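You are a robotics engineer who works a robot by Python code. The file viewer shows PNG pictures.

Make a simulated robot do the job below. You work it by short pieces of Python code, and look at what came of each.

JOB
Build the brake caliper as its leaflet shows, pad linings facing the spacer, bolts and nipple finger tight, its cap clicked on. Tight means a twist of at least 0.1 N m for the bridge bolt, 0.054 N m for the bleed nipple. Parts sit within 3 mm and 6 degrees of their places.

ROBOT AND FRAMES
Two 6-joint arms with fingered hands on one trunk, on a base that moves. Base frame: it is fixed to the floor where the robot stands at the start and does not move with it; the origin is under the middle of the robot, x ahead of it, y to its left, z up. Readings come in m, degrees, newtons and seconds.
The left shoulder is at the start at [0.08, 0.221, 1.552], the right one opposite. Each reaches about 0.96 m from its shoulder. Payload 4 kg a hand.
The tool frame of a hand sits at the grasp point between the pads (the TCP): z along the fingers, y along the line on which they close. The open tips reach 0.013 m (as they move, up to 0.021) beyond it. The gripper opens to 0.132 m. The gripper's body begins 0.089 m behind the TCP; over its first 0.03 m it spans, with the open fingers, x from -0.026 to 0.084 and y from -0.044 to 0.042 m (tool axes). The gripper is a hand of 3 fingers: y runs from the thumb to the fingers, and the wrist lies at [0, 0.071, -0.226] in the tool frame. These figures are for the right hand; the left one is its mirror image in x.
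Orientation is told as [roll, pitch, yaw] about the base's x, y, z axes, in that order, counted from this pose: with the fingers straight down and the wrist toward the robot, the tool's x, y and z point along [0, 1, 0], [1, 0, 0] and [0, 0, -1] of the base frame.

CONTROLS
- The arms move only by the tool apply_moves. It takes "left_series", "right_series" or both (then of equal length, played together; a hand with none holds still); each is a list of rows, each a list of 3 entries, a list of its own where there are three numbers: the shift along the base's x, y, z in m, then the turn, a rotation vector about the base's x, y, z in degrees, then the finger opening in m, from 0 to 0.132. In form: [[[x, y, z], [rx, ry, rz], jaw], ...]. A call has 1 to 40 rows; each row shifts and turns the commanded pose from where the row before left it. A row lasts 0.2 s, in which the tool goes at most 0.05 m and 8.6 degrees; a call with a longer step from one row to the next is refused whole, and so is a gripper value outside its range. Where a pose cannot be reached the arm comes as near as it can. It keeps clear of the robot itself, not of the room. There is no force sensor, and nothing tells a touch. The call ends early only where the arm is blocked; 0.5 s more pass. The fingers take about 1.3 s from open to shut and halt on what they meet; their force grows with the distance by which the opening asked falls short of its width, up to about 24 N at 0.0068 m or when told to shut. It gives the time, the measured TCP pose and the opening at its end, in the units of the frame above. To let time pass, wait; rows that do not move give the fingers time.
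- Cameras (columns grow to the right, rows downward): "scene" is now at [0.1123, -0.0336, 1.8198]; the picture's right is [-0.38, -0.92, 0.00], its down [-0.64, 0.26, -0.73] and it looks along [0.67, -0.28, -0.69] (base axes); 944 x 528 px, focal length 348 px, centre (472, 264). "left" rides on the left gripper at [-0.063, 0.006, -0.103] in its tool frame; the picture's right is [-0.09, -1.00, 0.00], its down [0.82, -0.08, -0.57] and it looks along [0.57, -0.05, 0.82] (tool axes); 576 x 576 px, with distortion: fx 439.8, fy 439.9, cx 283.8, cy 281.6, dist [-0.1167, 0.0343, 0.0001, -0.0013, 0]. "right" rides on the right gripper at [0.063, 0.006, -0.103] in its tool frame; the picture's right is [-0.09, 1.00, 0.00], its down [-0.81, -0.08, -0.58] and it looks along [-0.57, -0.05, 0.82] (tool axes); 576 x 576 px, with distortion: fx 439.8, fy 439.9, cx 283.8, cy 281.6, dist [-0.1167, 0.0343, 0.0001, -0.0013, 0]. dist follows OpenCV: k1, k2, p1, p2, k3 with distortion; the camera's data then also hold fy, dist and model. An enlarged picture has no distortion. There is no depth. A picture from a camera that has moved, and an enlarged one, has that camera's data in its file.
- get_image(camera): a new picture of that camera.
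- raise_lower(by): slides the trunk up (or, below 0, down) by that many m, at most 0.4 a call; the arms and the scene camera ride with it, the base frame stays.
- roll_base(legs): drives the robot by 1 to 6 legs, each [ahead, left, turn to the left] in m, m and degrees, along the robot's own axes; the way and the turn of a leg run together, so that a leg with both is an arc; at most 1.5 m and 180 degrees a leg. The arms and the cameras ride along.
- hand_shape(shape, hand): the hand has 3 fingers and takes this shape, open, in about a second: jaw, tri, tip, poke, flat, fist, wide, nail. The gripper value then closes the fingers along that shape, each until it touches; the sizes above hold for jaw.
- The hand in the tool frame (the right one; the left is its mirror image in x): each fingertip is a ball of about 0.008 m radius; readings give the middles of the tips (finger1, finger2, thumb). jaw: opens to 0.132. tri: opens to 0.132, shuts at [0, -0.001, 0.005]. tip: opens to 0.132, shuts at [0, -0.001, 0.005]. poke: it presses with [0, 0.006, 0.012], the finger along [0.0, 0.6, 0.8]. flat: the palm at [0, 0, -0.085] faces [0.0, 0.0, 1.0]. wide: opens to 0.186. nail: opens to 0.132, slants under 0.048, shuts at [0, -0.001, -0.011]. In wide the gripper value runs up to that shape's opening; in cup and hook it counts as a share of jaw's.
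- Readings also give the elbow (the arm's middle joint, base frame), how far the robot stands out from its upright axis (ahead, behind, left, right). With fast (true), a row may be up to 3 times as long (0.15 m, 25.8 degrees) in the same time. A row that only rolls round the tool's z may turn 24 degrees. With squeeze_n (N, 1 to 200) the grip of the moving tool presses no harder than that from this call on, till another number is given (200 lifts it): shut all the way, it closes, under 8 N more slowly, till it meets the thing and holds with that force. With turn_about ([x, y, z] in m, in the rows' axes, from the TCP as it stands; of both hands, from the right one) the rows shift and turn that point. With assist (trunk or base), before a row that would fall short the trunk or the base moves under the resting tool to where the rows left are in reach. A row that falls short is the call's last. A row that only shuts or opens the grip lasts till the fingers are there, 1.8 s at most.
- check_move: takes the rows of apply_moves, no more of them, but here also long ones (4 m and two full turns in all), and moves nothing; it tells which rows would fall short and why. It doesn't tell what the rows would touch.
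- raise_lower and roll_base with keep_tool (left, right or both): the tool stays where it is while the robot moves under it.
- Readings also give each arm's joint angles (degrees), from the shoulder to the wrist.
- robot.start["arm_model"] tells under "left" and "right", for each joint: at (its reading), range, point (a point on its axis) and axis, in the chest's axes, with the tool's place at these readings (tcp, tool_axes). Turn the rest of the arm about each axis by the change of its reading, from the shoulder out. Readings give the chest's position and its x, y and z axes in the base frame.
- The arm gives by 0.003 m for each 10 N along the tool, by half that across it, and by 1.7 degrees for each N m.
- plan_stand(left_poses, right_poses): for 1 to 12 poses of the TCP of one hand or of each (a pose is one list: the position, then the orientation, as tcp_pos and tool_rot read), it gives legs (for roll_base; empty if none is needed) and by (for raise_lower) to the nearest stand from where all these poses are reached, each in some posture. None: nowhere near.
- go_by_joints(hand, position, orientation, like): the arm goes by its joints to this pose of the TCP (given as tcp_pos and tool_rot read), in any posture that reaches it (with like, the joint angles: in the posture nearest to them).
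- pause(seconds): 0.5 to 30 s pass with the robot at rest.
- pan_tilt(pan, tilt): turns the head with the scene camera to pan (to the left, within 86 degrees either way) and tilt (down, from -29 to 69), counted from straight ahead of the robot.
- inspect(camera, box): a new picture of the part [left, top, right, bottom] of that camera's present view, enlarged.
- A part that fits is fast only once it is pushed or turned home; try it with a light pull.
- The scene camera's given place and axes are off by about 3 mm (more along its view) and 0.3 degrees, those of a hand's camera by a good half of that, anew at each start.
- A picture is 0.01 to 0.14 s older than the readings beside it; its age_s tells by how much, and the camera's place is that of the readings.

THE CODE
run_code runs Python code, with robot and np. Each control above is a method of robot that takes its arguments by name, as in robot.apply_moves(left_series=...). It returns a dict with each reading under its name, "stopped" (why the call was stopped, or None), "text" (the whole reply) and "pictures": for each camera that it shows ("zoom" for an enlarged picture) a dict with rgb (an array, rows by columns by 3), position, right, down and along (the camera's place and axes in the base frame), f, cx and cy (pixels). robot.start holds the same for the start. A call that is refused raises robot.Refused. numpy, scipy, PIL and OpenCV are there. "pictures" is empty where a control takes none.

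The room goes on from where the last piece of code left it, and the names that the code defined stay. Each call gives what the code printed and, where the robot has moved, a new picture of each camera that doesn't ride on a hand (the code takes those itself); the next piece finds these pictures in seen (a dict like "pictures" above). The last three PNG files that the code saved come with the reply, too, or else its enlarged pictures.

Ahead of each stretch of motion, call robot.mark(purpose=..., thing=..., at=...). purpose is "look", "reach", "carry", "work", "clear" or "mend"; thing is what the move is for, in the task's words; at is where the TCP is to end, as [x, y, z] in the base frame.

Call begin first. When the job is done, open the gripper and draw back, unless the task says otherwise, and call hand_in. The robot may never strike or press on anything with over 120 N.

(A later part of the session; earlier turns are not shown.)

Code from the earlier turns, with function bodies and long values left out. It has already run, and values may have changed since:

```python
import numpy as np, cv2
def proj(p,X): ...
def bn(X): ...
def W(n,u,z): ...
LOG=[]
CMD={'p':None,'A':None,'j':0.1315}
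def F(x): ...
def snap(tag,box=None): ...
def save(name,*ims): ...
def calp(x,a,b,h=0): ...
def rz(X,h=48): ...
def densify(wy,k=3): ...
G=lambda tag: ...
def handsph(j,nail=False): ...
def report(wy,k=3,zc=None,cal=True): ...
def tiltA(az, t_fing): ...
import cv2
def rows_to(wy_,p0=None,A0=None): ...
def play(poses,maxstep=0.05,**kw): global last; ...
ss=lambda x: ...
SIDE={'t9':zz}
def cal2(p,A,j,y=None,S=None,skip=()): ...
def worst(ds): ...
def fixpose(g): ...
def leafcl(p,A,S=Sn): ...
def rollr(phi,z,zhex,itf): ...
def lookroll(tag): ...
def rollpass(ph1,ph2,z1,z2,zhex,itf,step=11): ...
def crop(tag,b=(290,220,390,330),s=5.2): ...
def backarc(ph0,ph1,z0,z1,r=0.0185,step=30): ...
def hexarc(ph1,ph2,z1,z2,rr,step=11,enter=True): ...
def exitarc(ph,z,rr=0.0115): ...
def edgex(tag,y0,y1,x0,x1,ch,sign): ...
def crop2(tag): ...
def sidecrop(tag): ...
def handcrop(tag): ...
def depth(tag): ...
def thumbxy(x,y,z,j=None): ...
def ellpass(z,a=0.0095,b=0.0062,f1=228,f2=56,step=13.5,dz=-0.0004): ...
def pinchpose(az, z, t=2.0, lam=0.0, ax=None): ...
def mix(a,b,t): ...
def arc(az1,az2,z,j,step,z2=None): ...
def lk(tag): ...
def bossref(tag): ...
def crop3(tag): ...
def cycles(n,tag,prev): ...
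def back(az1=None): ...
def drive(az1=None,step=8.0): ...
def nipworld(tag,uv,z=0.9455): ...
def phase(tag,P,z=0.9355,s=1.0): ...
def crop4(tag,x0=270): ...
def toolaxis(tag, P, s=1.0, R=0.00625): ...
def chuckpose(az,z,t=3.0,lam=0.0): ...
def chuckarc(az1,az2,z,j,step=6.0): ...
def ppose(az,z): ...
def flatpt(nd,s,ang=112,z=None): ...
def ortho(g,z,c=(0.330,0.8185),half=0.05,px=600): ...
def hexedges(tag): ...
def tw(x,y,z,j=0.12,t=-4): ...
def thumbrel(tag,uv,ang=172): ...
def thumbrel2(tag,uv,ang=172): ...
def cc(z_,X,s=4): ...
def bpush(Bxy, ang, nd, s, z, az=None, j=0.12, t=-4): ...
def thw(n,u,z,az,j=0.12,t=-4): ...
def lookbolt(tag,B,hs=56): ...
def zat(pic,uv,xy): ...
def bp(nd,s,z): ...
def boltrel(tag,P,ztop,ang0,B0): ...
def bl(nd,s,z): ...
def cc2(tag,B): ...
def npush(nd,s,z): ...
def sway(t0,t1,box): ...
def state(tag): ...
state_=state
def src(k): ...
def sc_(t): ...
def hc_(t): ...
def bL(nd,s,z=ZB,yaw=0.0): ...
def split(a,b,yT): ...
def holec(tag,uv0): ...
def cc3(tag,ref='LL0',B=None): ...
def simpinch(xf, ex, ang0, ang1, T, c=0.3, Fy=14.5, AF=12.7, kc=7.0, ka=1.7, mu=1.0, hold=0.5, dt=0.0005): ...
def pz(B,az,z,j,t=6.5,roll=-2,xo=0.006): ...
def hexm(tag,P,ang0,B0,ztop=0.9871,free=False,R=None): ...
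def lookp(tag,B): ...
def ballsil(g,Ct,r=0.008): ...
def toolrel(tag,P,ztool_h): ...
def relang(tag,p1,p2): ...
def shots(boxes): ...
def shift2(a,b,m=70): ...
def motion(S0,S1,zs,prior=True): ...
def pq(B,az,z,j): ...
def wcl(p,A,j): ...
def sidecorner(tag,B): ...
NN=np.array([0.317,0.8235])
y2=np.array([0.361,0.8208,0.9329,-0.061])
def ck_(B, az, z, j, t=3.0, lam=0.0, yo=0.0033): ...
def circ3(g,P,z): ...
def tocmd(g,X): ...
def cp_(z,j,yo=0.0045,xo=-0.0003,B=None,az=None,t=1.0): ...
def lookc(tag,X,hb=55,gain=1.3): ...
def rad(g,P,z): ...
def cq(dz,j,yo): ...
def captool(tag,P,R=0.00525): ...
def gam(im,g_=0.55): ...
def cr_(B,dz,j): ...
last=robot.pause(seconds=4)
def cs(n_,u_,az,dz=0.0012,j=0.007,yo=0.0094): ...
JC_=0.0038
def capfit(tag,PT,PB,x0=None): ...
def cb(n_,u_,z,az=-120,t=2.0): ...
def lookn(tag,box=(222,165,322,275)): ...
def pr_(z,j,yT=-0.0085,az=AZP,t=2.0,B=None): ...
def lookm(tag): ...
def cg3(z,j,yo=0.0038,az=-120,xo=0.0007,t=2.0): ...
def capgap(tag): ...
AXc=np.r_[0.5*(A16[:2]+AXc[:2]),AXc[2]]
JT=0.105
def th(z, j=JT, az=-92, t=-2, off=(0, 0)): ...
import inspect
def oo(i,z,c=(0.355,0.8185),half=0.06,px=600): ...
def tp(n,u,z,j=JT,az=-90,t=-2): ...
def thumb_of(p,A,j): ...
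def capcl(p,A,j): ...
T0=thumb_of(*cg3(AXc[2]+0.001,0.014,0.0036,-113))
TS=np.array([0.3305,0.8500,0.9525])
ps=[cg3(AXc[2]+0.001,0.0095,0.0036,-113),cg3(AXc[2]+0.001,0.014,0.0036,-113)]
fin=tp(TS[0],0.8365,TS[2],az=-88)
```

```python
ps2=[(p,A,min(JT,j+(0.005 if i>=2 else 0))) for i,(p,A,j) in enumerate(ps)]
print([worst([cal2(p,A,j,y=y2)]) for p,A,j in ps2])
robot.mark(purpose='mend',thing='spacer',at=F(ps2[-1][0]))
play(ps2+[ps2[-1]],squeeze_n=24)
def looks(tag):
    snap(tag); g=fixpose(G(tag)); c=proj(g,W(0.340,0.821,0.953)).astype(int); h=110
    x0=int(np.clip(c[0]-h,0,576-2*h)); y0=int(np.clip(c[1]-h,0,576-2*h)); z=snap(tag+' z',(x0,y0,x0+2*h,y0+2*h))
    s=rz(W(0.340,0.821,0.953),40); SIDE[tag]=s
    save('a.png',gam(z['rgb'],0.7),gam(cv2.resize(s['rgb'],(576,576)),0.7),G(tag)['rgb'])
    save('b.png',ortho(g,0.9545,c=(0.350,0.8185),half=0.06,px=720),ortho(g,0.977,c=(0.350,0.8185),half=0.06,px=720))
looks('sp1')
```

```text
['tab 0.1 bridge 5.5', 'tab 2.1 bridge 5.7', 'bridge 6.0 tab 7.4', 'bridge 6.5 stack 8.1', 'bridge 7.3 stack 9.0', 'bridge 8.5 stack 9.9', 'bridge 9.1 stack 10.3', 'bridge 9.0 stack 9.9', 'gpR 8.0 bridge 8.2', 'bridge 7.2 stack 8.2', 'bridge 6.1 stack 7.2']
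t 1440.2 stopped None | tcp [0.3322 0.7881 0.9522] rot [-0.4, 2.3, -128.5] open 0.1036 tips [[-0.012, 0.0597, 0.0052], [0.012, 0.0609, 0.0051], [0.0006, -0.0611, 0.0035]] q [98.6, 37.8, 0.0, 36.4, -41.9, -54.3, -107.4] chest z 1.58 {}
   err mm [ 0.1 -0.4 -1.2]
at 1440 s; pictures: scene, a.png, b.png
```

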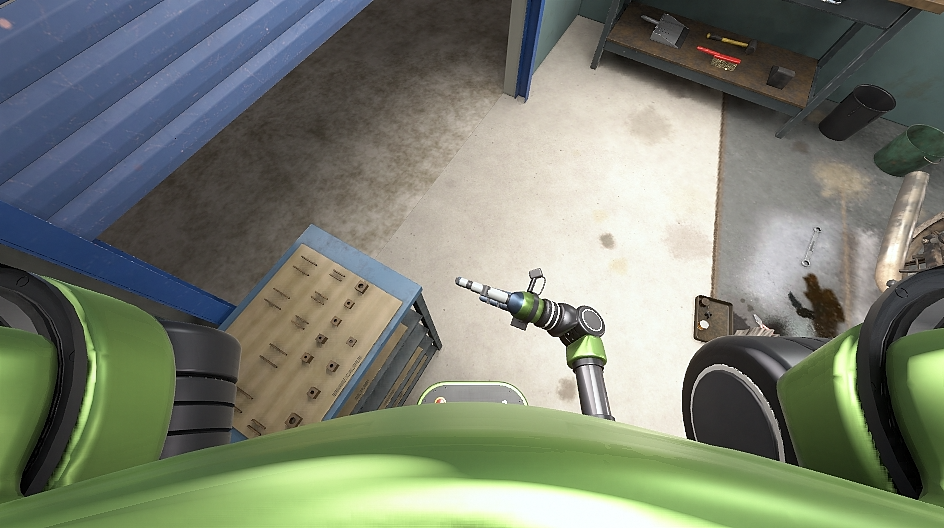

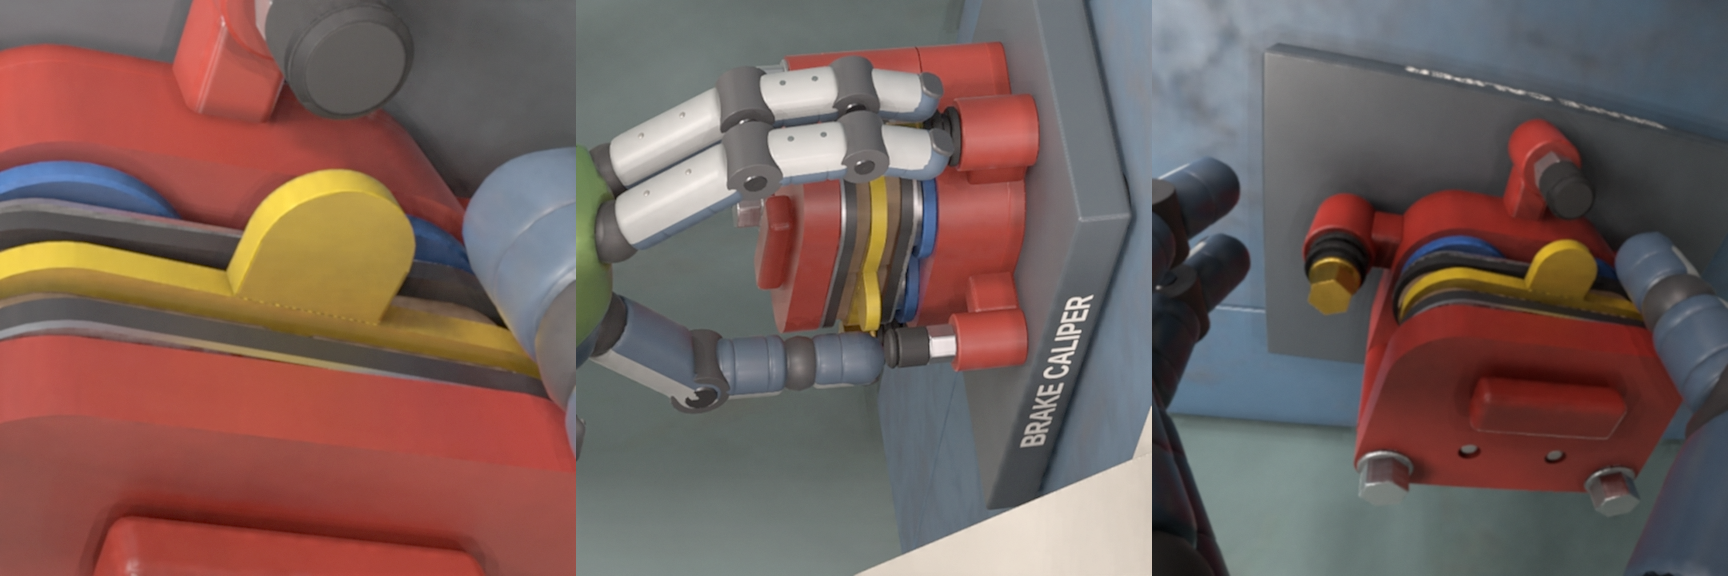

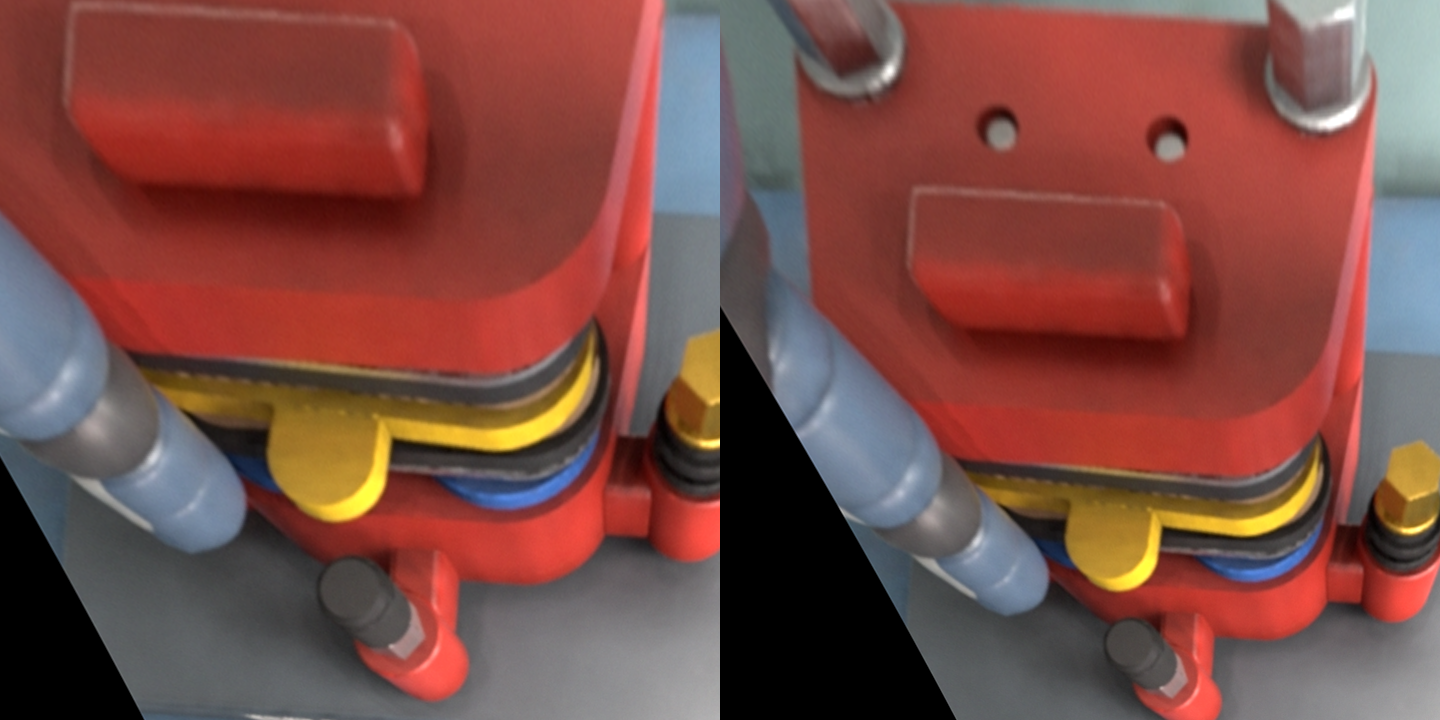

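```python
robot.mark(purpose='mend',thing='spacer',at=F(tp(TS[0],0.841,TS[2],az=-88)[0]))
play([tp(TS[0],u,TS[2],az=-88) for u in (0.847,0.8445,0.8425,0.8412,0.8412)]); looks('sp2')
```

```text
t 1441.4 stopped None | tcp [0.3344 0.7795 0.9532] rot [-0.4, 2.1, -128.6] open 0.104 tips [[-0.0118, 0.0611, 0.0044], [0.012, 0.0609, 0.0051], [-0.0002, -0.0613, 0.0042]] q [97.8, 36.0, 0.0, 39.8, -41.3, -56.0, -108.1] chest z 1.58 {}
   err mm [ 2.3 -0.2 -0.2]
at 1441 s; pictures: scene, a.png, b.png
```

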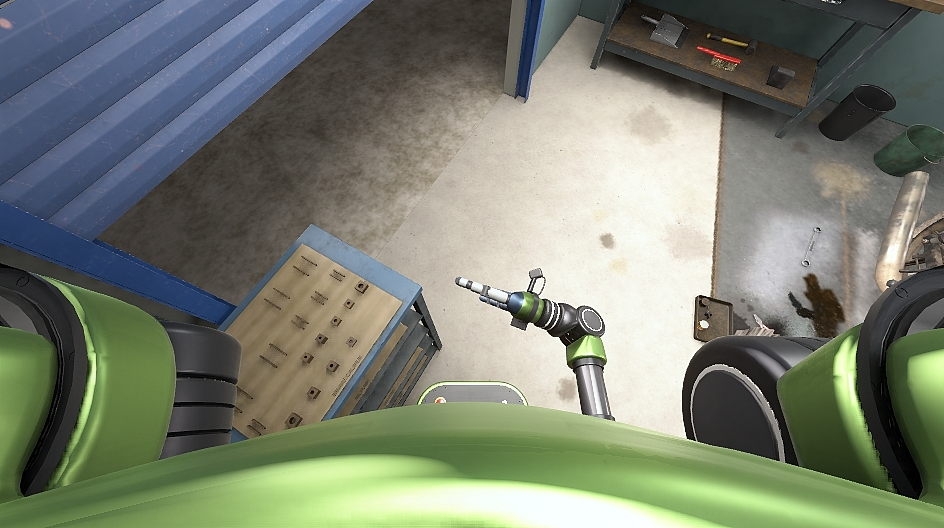

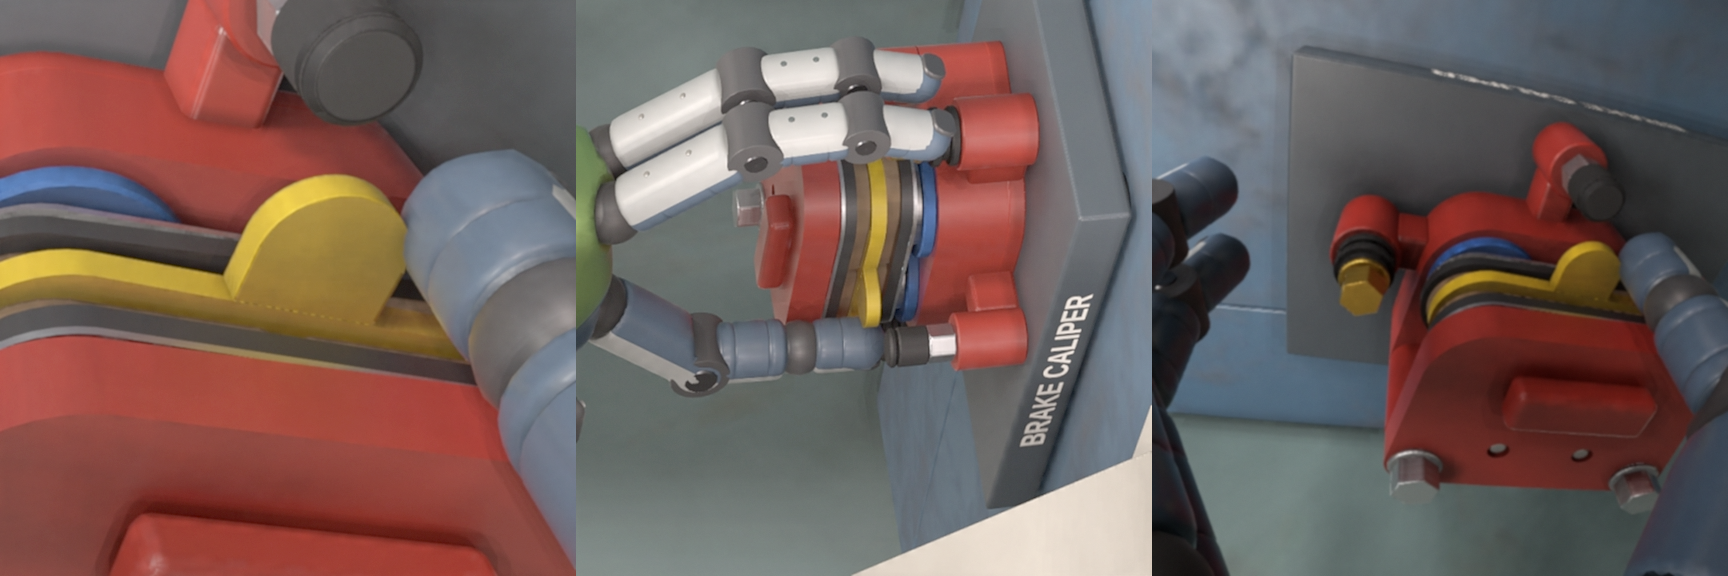

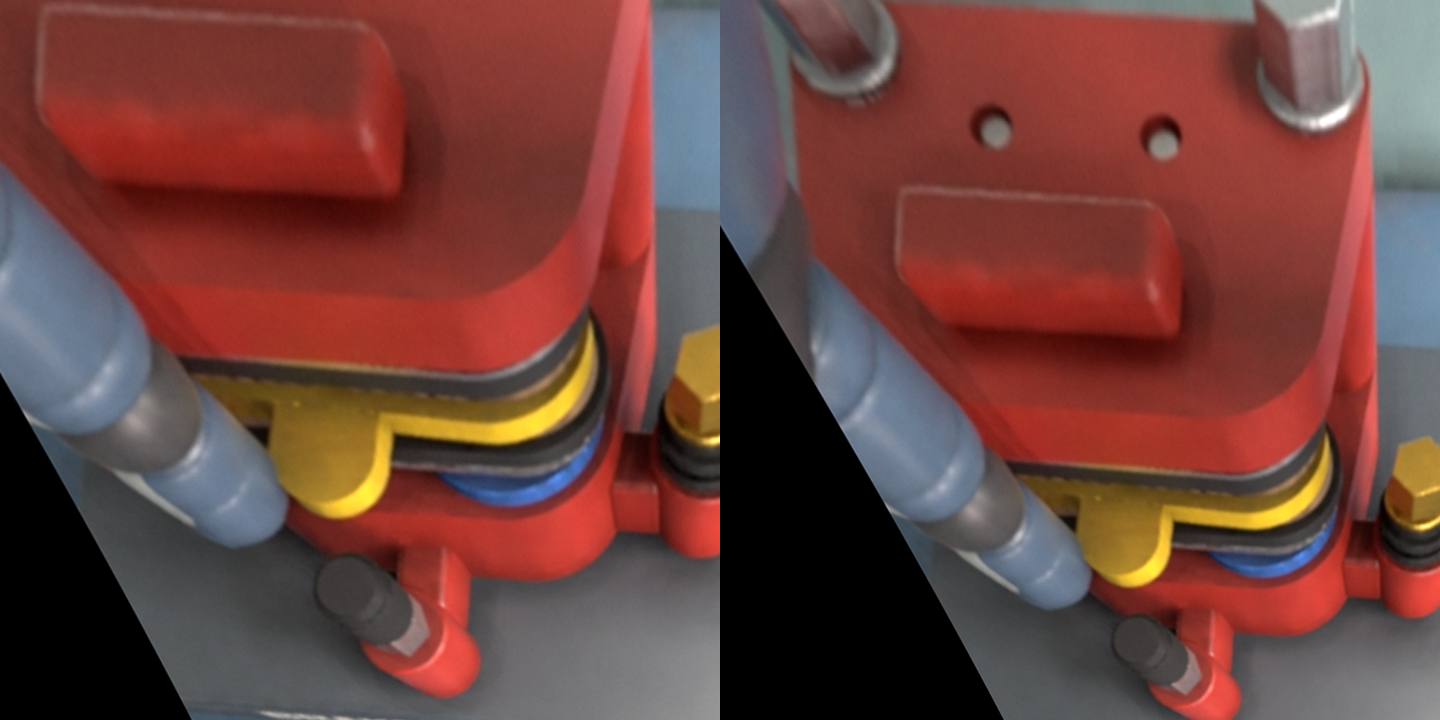

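```python
play([tp(TS[0],u,TS[2],az=-88) for u in (0.840,0.8388,0.8388)]); looks('sp3')
```

```text
t 1442.2 stopped None | tcp [0.3327 0.7775 0.9543] rot [-0.4, 2.1, -128.6] open 0.1062 tips [[-0.0118, 0.0611, 0.0044], [0.012, 0.0609, 0.0051], [0.0005, -0.0618, 0.0047]] q [97.6, 35.5, 0.0, 40.5, -41.3, -56.3, -108.2] chest z 1.58 {}
   err mm [0.5 0.3 0.9]
at 1442 s; pictures: scene, a.png, b.png
```

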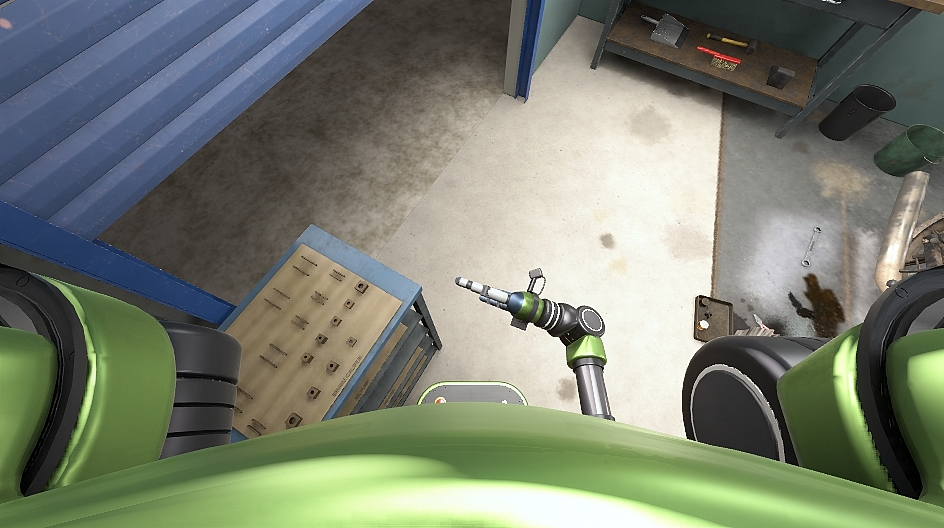

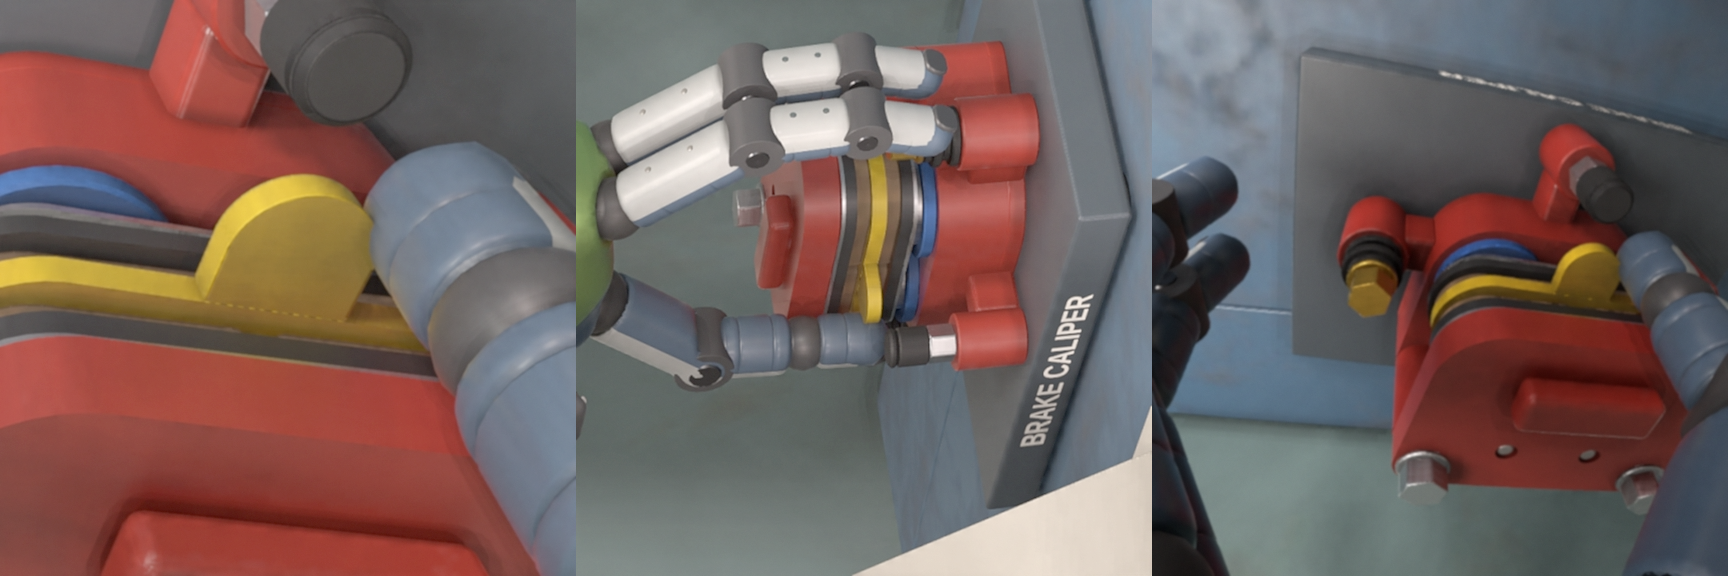

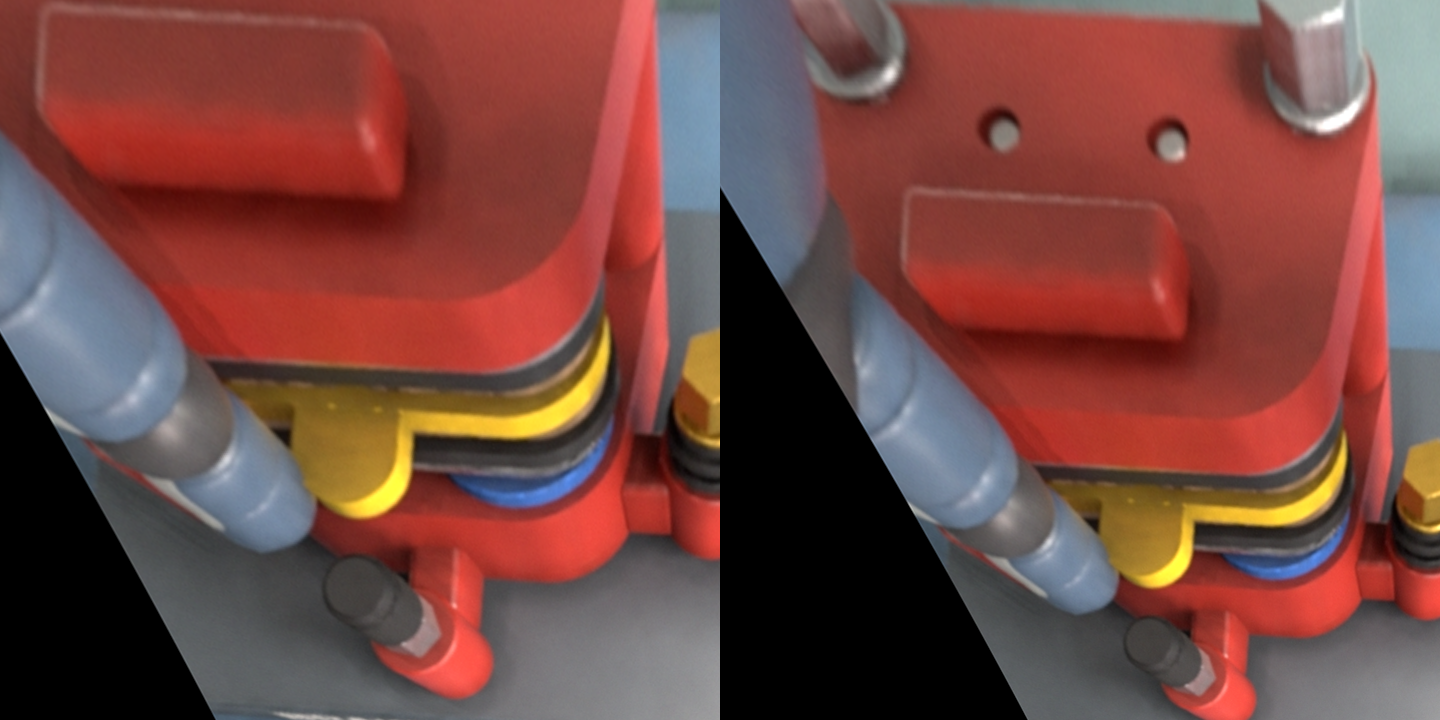

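```python
SIDE['now']=rz(W(NN[0],NN[1],0.945),16)
def hexv(tag):
    z_=SIDE[tag]; c=proj(z_,W(NN[0],NN[1],0.930)).astype(int); c=np.clip(c,70,z_['rgb'].shape[0]-70); im=gam(cv2.resize(z_['rgb'][c[1]-70:c[1]+70,c[0]-70:c[0]+70],(490,490),interpolation=cv2.INTER_CUBIC),0.8).copy(); cv2.putText(im,tag,(5,25),cv2.FONT_HERSHEY_SIMPLEX,0.9,(255,255,0),2); return im
print(list(SIDE.keys())[-45:])
save('a.png',hexv('cap9'),hexv('cap19'),hexv('cap22'),hexv('now'))
```

```text
['LP4', 'LP5', 'LP6', 'LP7', 'LP8', 'LP9', 'LP10', 'RP1', 'RP2', 'RP3', 'RP4', 'RP5', 'cap1', 'cap2', 'cap3', 'cap3b', 'cap4', 'cap5', 'cap6', 'cap7', 'cap8', 'cap9', 'cap10', 'cap11', 'cap12', 'cap13', 'cap14', 'cap15', 'cap16', 'stack16', 'cap17', 'cap18', 'cap19', 'cap20', 'cap21', 'cap22', 'cap23', 'cap24', 'cap25', 'cap26', 'cap27', 'sp1', 'sp2', 'sp3', 'now']
at 1442 s; pictures: a.png
```

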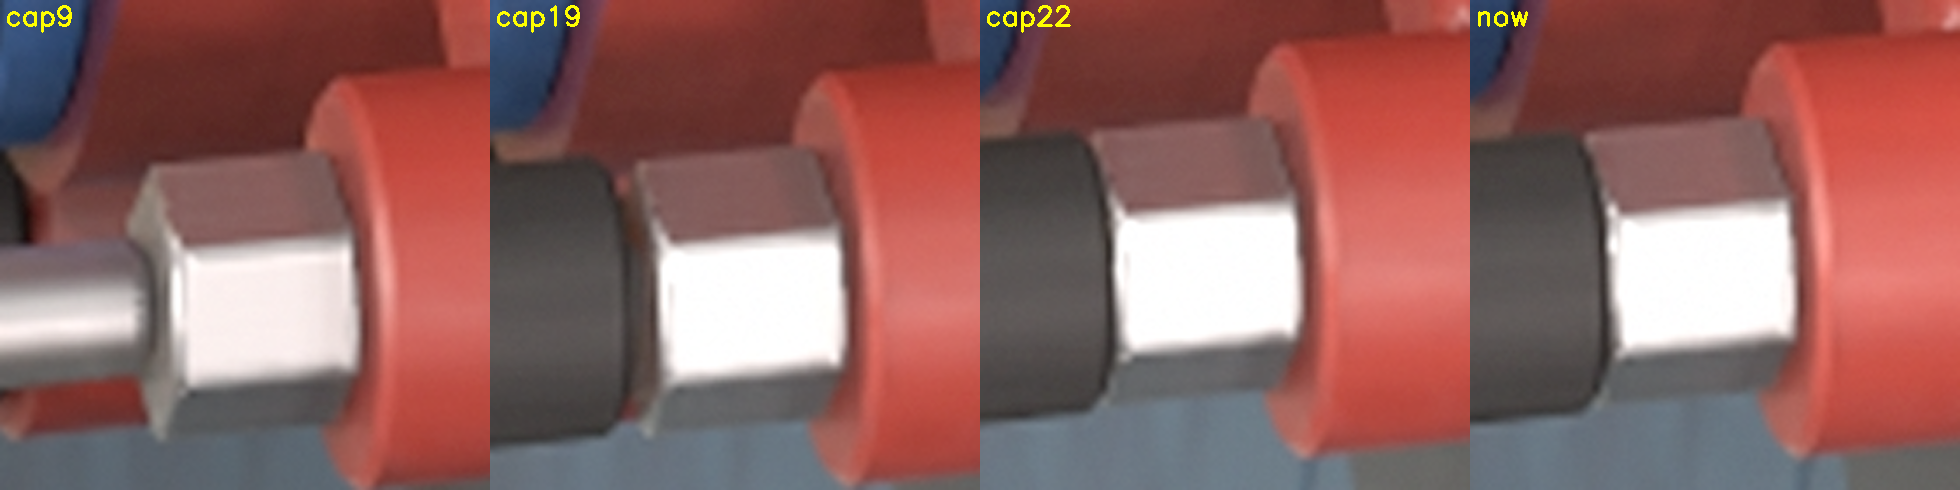

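```python
print(bn(np.array(last['right_tcp_pos'])),last['right_opening'] if 'right_opening' in last else [k for k in last if 'right' in k])
way=[tp(0.3295,0.846,0.9545,az=-88),tp(0.324,0.847,0.985,j=0.11,az=-88),tp(0.322,0.835,1.04,j=0.125,az=-90),(W(0.325,0.745,1.12),tiltA(-92,-2),0.132)]
D_=densify([(CMD['p'],CMD['A'],CMD['j'])]+way,4) if 'k' not in inspect.signature(densify).parameters else densify([(CMD['p'],CMD['A'],CMD['j'])]+way,k=4)
print([worst([cal2(p,A,j,y=y2)]) for p,A,j in D_]); print([int(leafcl(p,A,handsph(j))[0]*1000) for p,A,j in D_]); print([round(capcl(p,A,j)*1000) for p,A,j in D_])
report(way,4,cal=False)
print(robot.check_move(left_series=rows_to(way))['text'][:60])
```

```text
[-0.1778  0.0032  1.1053] 0.1318
['tab 0.4 bridge 5.1', 'tab 0.4 bridge 5.1', 'tab 0.4 bridge 5.1', 'tab 0.4 bridge 5.1', 'tab 2.2 bridge 5.6', 'tab 4.0 bridge 6.0', 'tab 5.7 bridge 6.5', 'bridge 6.8 tab 7.5', 'bridge 8.6 stack 9.6', 'bridge 10.2 stack 11.7', 'bridge 11.8 stack 15.9', 'bridge 14.7 stack 21.7', 'bridge 22.7 rib 29.0', 'bridge 33.8 rib 36.0', 'rib 45.8 bridge 46.1', 'rib 57.0 bridge 59.0', 'rib 73.7 bridge 77.6', 'rib 91.6 bridge 96.7', 'rib 110.2 bridge 116.0', 'rib 129.2 bridge 135.6']
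[76, 76, 76, 76, 76, 75, 75, 74, 69, 64, 60, 56, 48, 41, 37, 35, 41, 52, 66, 82]
[7, 7, 7, 7, 8, 9, 11, 12, 16, 21, 27, 34, 46, 59, 72, 85, 105, 125, 145, 165]
q6 [56, 56, 56, 55, 57, 59, 60, 61, 64, 66, 69, 71, 74, 76, 79, 82]
D [696, 697, 697, 698, 692, 687, 681, 676, 665, 654, 643, 633, 621, 609, 598, 587]
fore [49, 49, 48, 48, 50, 51, 54, 56, 63, 70, 77, 85, 97, 107, 118, 132]
every row is in reach
left fingertips at the last pose, as n
at 1442 s; pictures: scene
```

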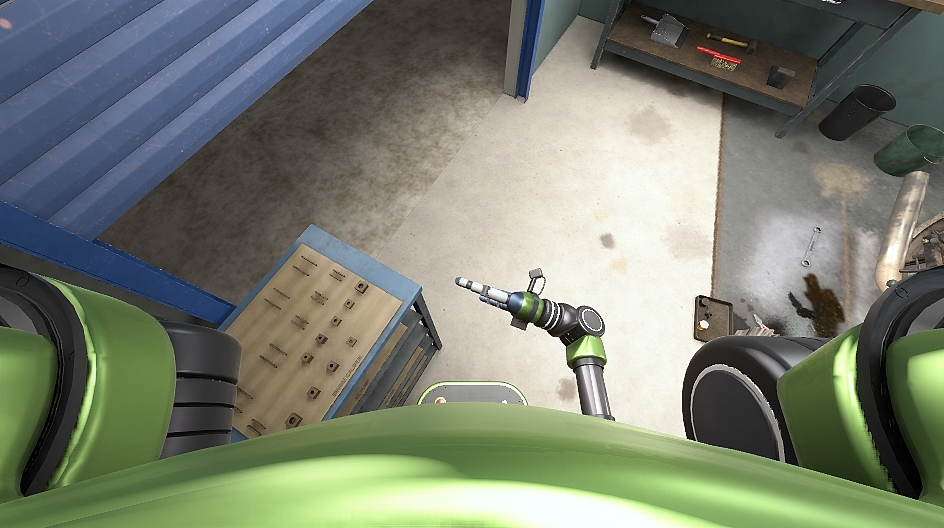

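```python
way[-1]=(W(0.325,0.745,1.14),tiltA(-92,-2),0.132)
robot.mark(purpose='clear',thing='brake caliper',at=F(way[-1][0]))
ps=[tp(0.3302,0.842,0.953,az=-88),tp(0.3295,0.846,0.956,az=-88),tp(0.327,0.847,0.968,j=0.107,az=-88),tp(0.324,0.847,0.990,j=0.112,az=-88),tp(0.323,0.843,1.02,j=0.12,az=-89),tp(0.323,0.836,1.055,j=0.127,az=-90),(W(0.325,0.755,1.09),tiltA(-91,-2),0.132),(W(0.325,0.748,1.12),tiltA(-92,-2),0.132),(W(0.325,0.7455,1.135),tiltA(-92,-2),0.132),way[-1]]
print([worst([cal2(p,A,j,y=y2)]) for p,A,j in ps]); print([int(leafcl(p,A,handsph(j))[0]*1000) for p,A,j in ps])
play(ps)
snap('final'); g=fixpose(G('final')); c=proj(g,W(0.355,0.821,0.95)).astype(int); print(c); h=90
x0=int(np.clip(c[0]-h,0,576-2*h)); y0=int(np.clip(c[1]-h,0,576-2*h)); z=snap('final z',(x0,y0,x0+2*h,y0+2*h))
s=rz(W(0.350,0.821,0.945),40)
save('a.png',gam(z['rgb'],0.7),gam(cv2.resize(s['rgb'],(576,576)),0.7),G('final')['rgb'])
gz=fixpose(z); save('b.png',ortho(gz,0.9545,c=(0.350,0.8185),half=0.06,px=720),ortho(gz,0.977,c=(0.350,0.8185),half=0.06,px=720))
```

```text
['tab 3.5 bridge 5.7', 'bridge 6.9 tab 7.6', 'bridge 9.9 stack 11.1', 'bridge 16.9 stack 25.3', 'bridge 40.4 rib 41.1', 'rib 69.6 bridge 73.0', 'rib 100.5 bridge 106.1', 'rib 129.2 bridge 135.6', 'rib 143.9 bridge 150.5', 'rib 148.8 bridge 155.5']
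[76, 73, 65, 54, 39, 39, 59, 81, 94, 98]
t 1444.6 stopped None | tcp [0.3256 0.7453 1.1385] rot [-0.2, 2.0, -132.7] open 0.1317 tips [[-0.0118, 0.0753, 0.0054], [0.0124, 0.0737, 0.0057], [0.0, -0.0746, 0.0034]] q [95.9, 28.3, 0.0, 84.3, -32.1, -84.5, -133.1] chest z 1.58 {}
   err mm [ 0.6  0.3 -1.5]
[380 148]
at 1445 s; pictures: scene, a.png, b.png
```

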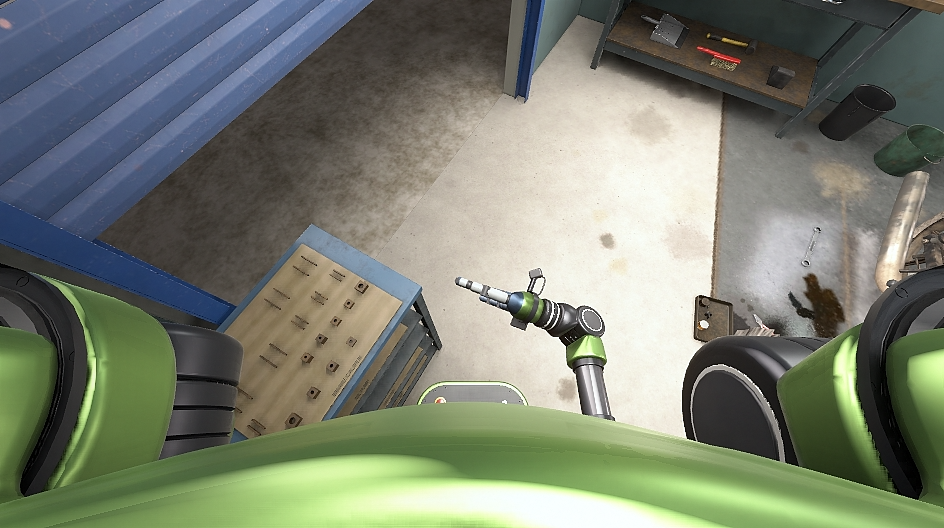

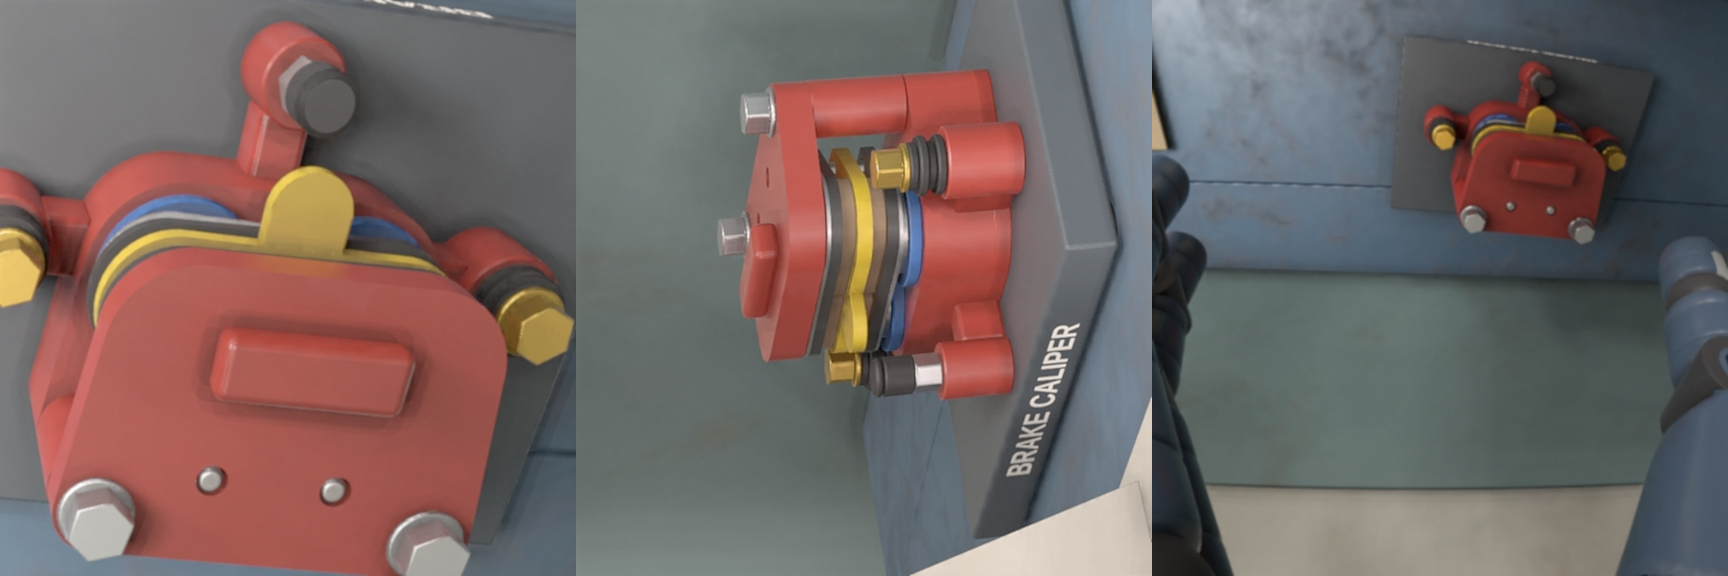

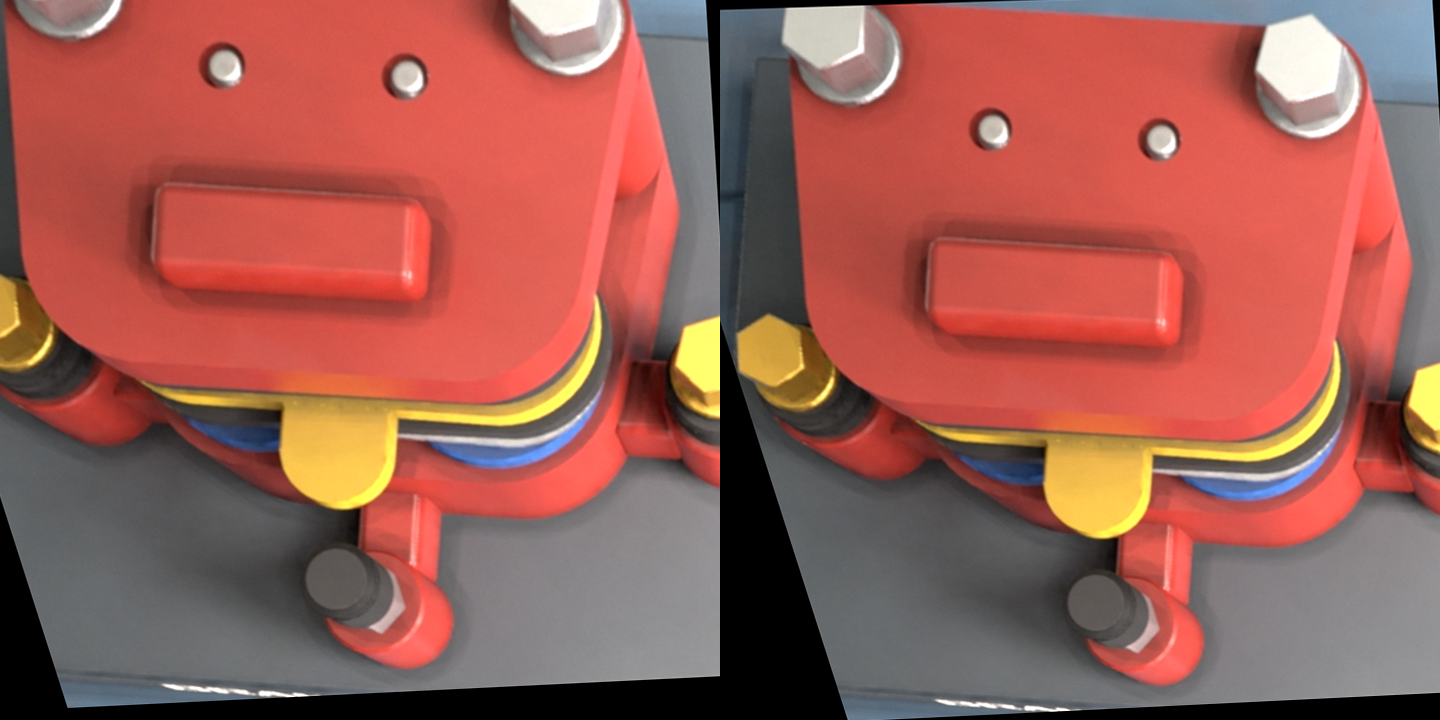

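```python
g=fixpose(G('final')); c=proj(g,W(0.348,0.821,0.942)).astype(int); h=64
z=snap('final zz',(int(c[0])-h,int(c[1])-h,int(c[0])+h,int(c[1])+h)); gz=fixpose(z)
o=ortho(gz,0.940,c=(0.350,0.8205),half=0.05,px=1000)
save('a.png',gam(o[300:800],0.8))
s=rz(W(0.350,0.821,0.950),24); save('b.png',gam(np.ascontiguousarray(np.rot90(cv2.resize(s['rgb'],(900,900),interpolation=cv2.INTER_CUBIC),-1)),0.7))
import glob,os
print([ (i,g_['tag']) for i,g_ in enumerate(LOG) if 'leaf' in g_['tag']])
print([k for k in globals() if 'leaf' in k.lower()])
print([f for f in os.listdir('.') if f.endswith('.png')])
```

```text
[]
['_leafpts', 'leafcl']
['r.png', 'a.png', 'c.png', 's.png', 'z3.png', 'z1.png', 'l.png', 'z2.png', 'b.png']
at 1445 s; pictures: a.png, b.png
```

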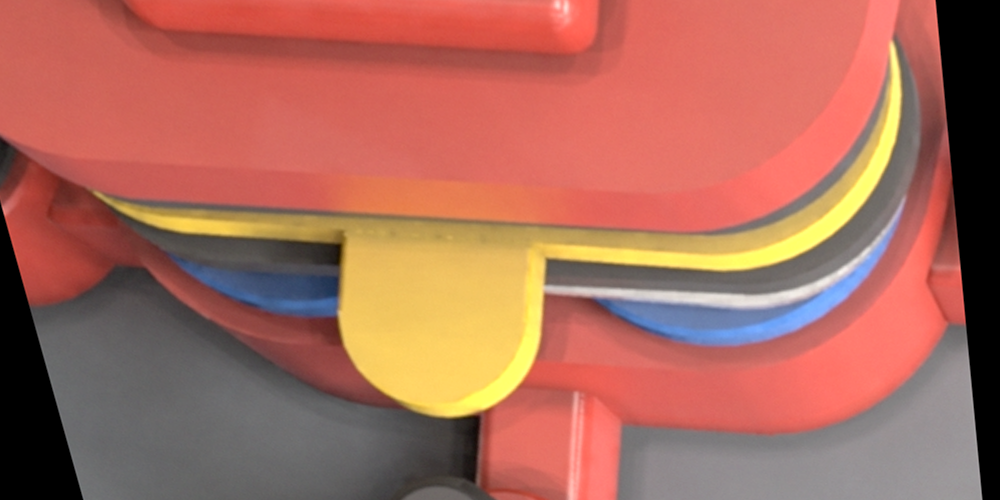

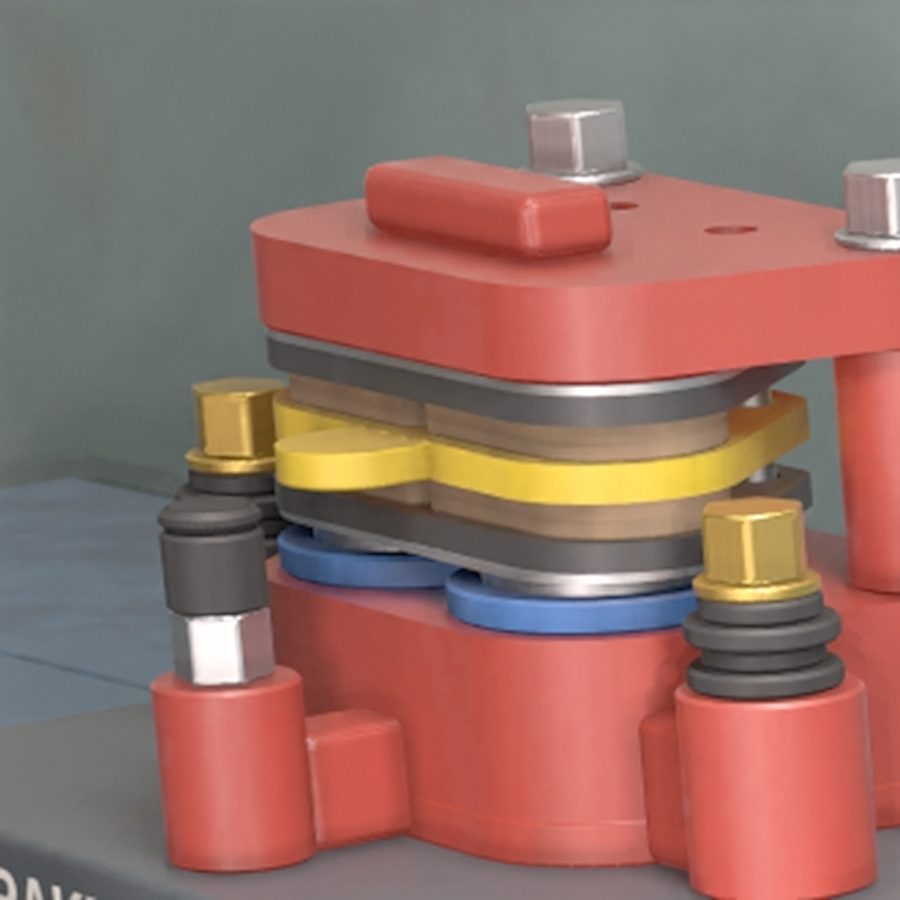

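Request:
hand_in()

```text
Handed in.
```

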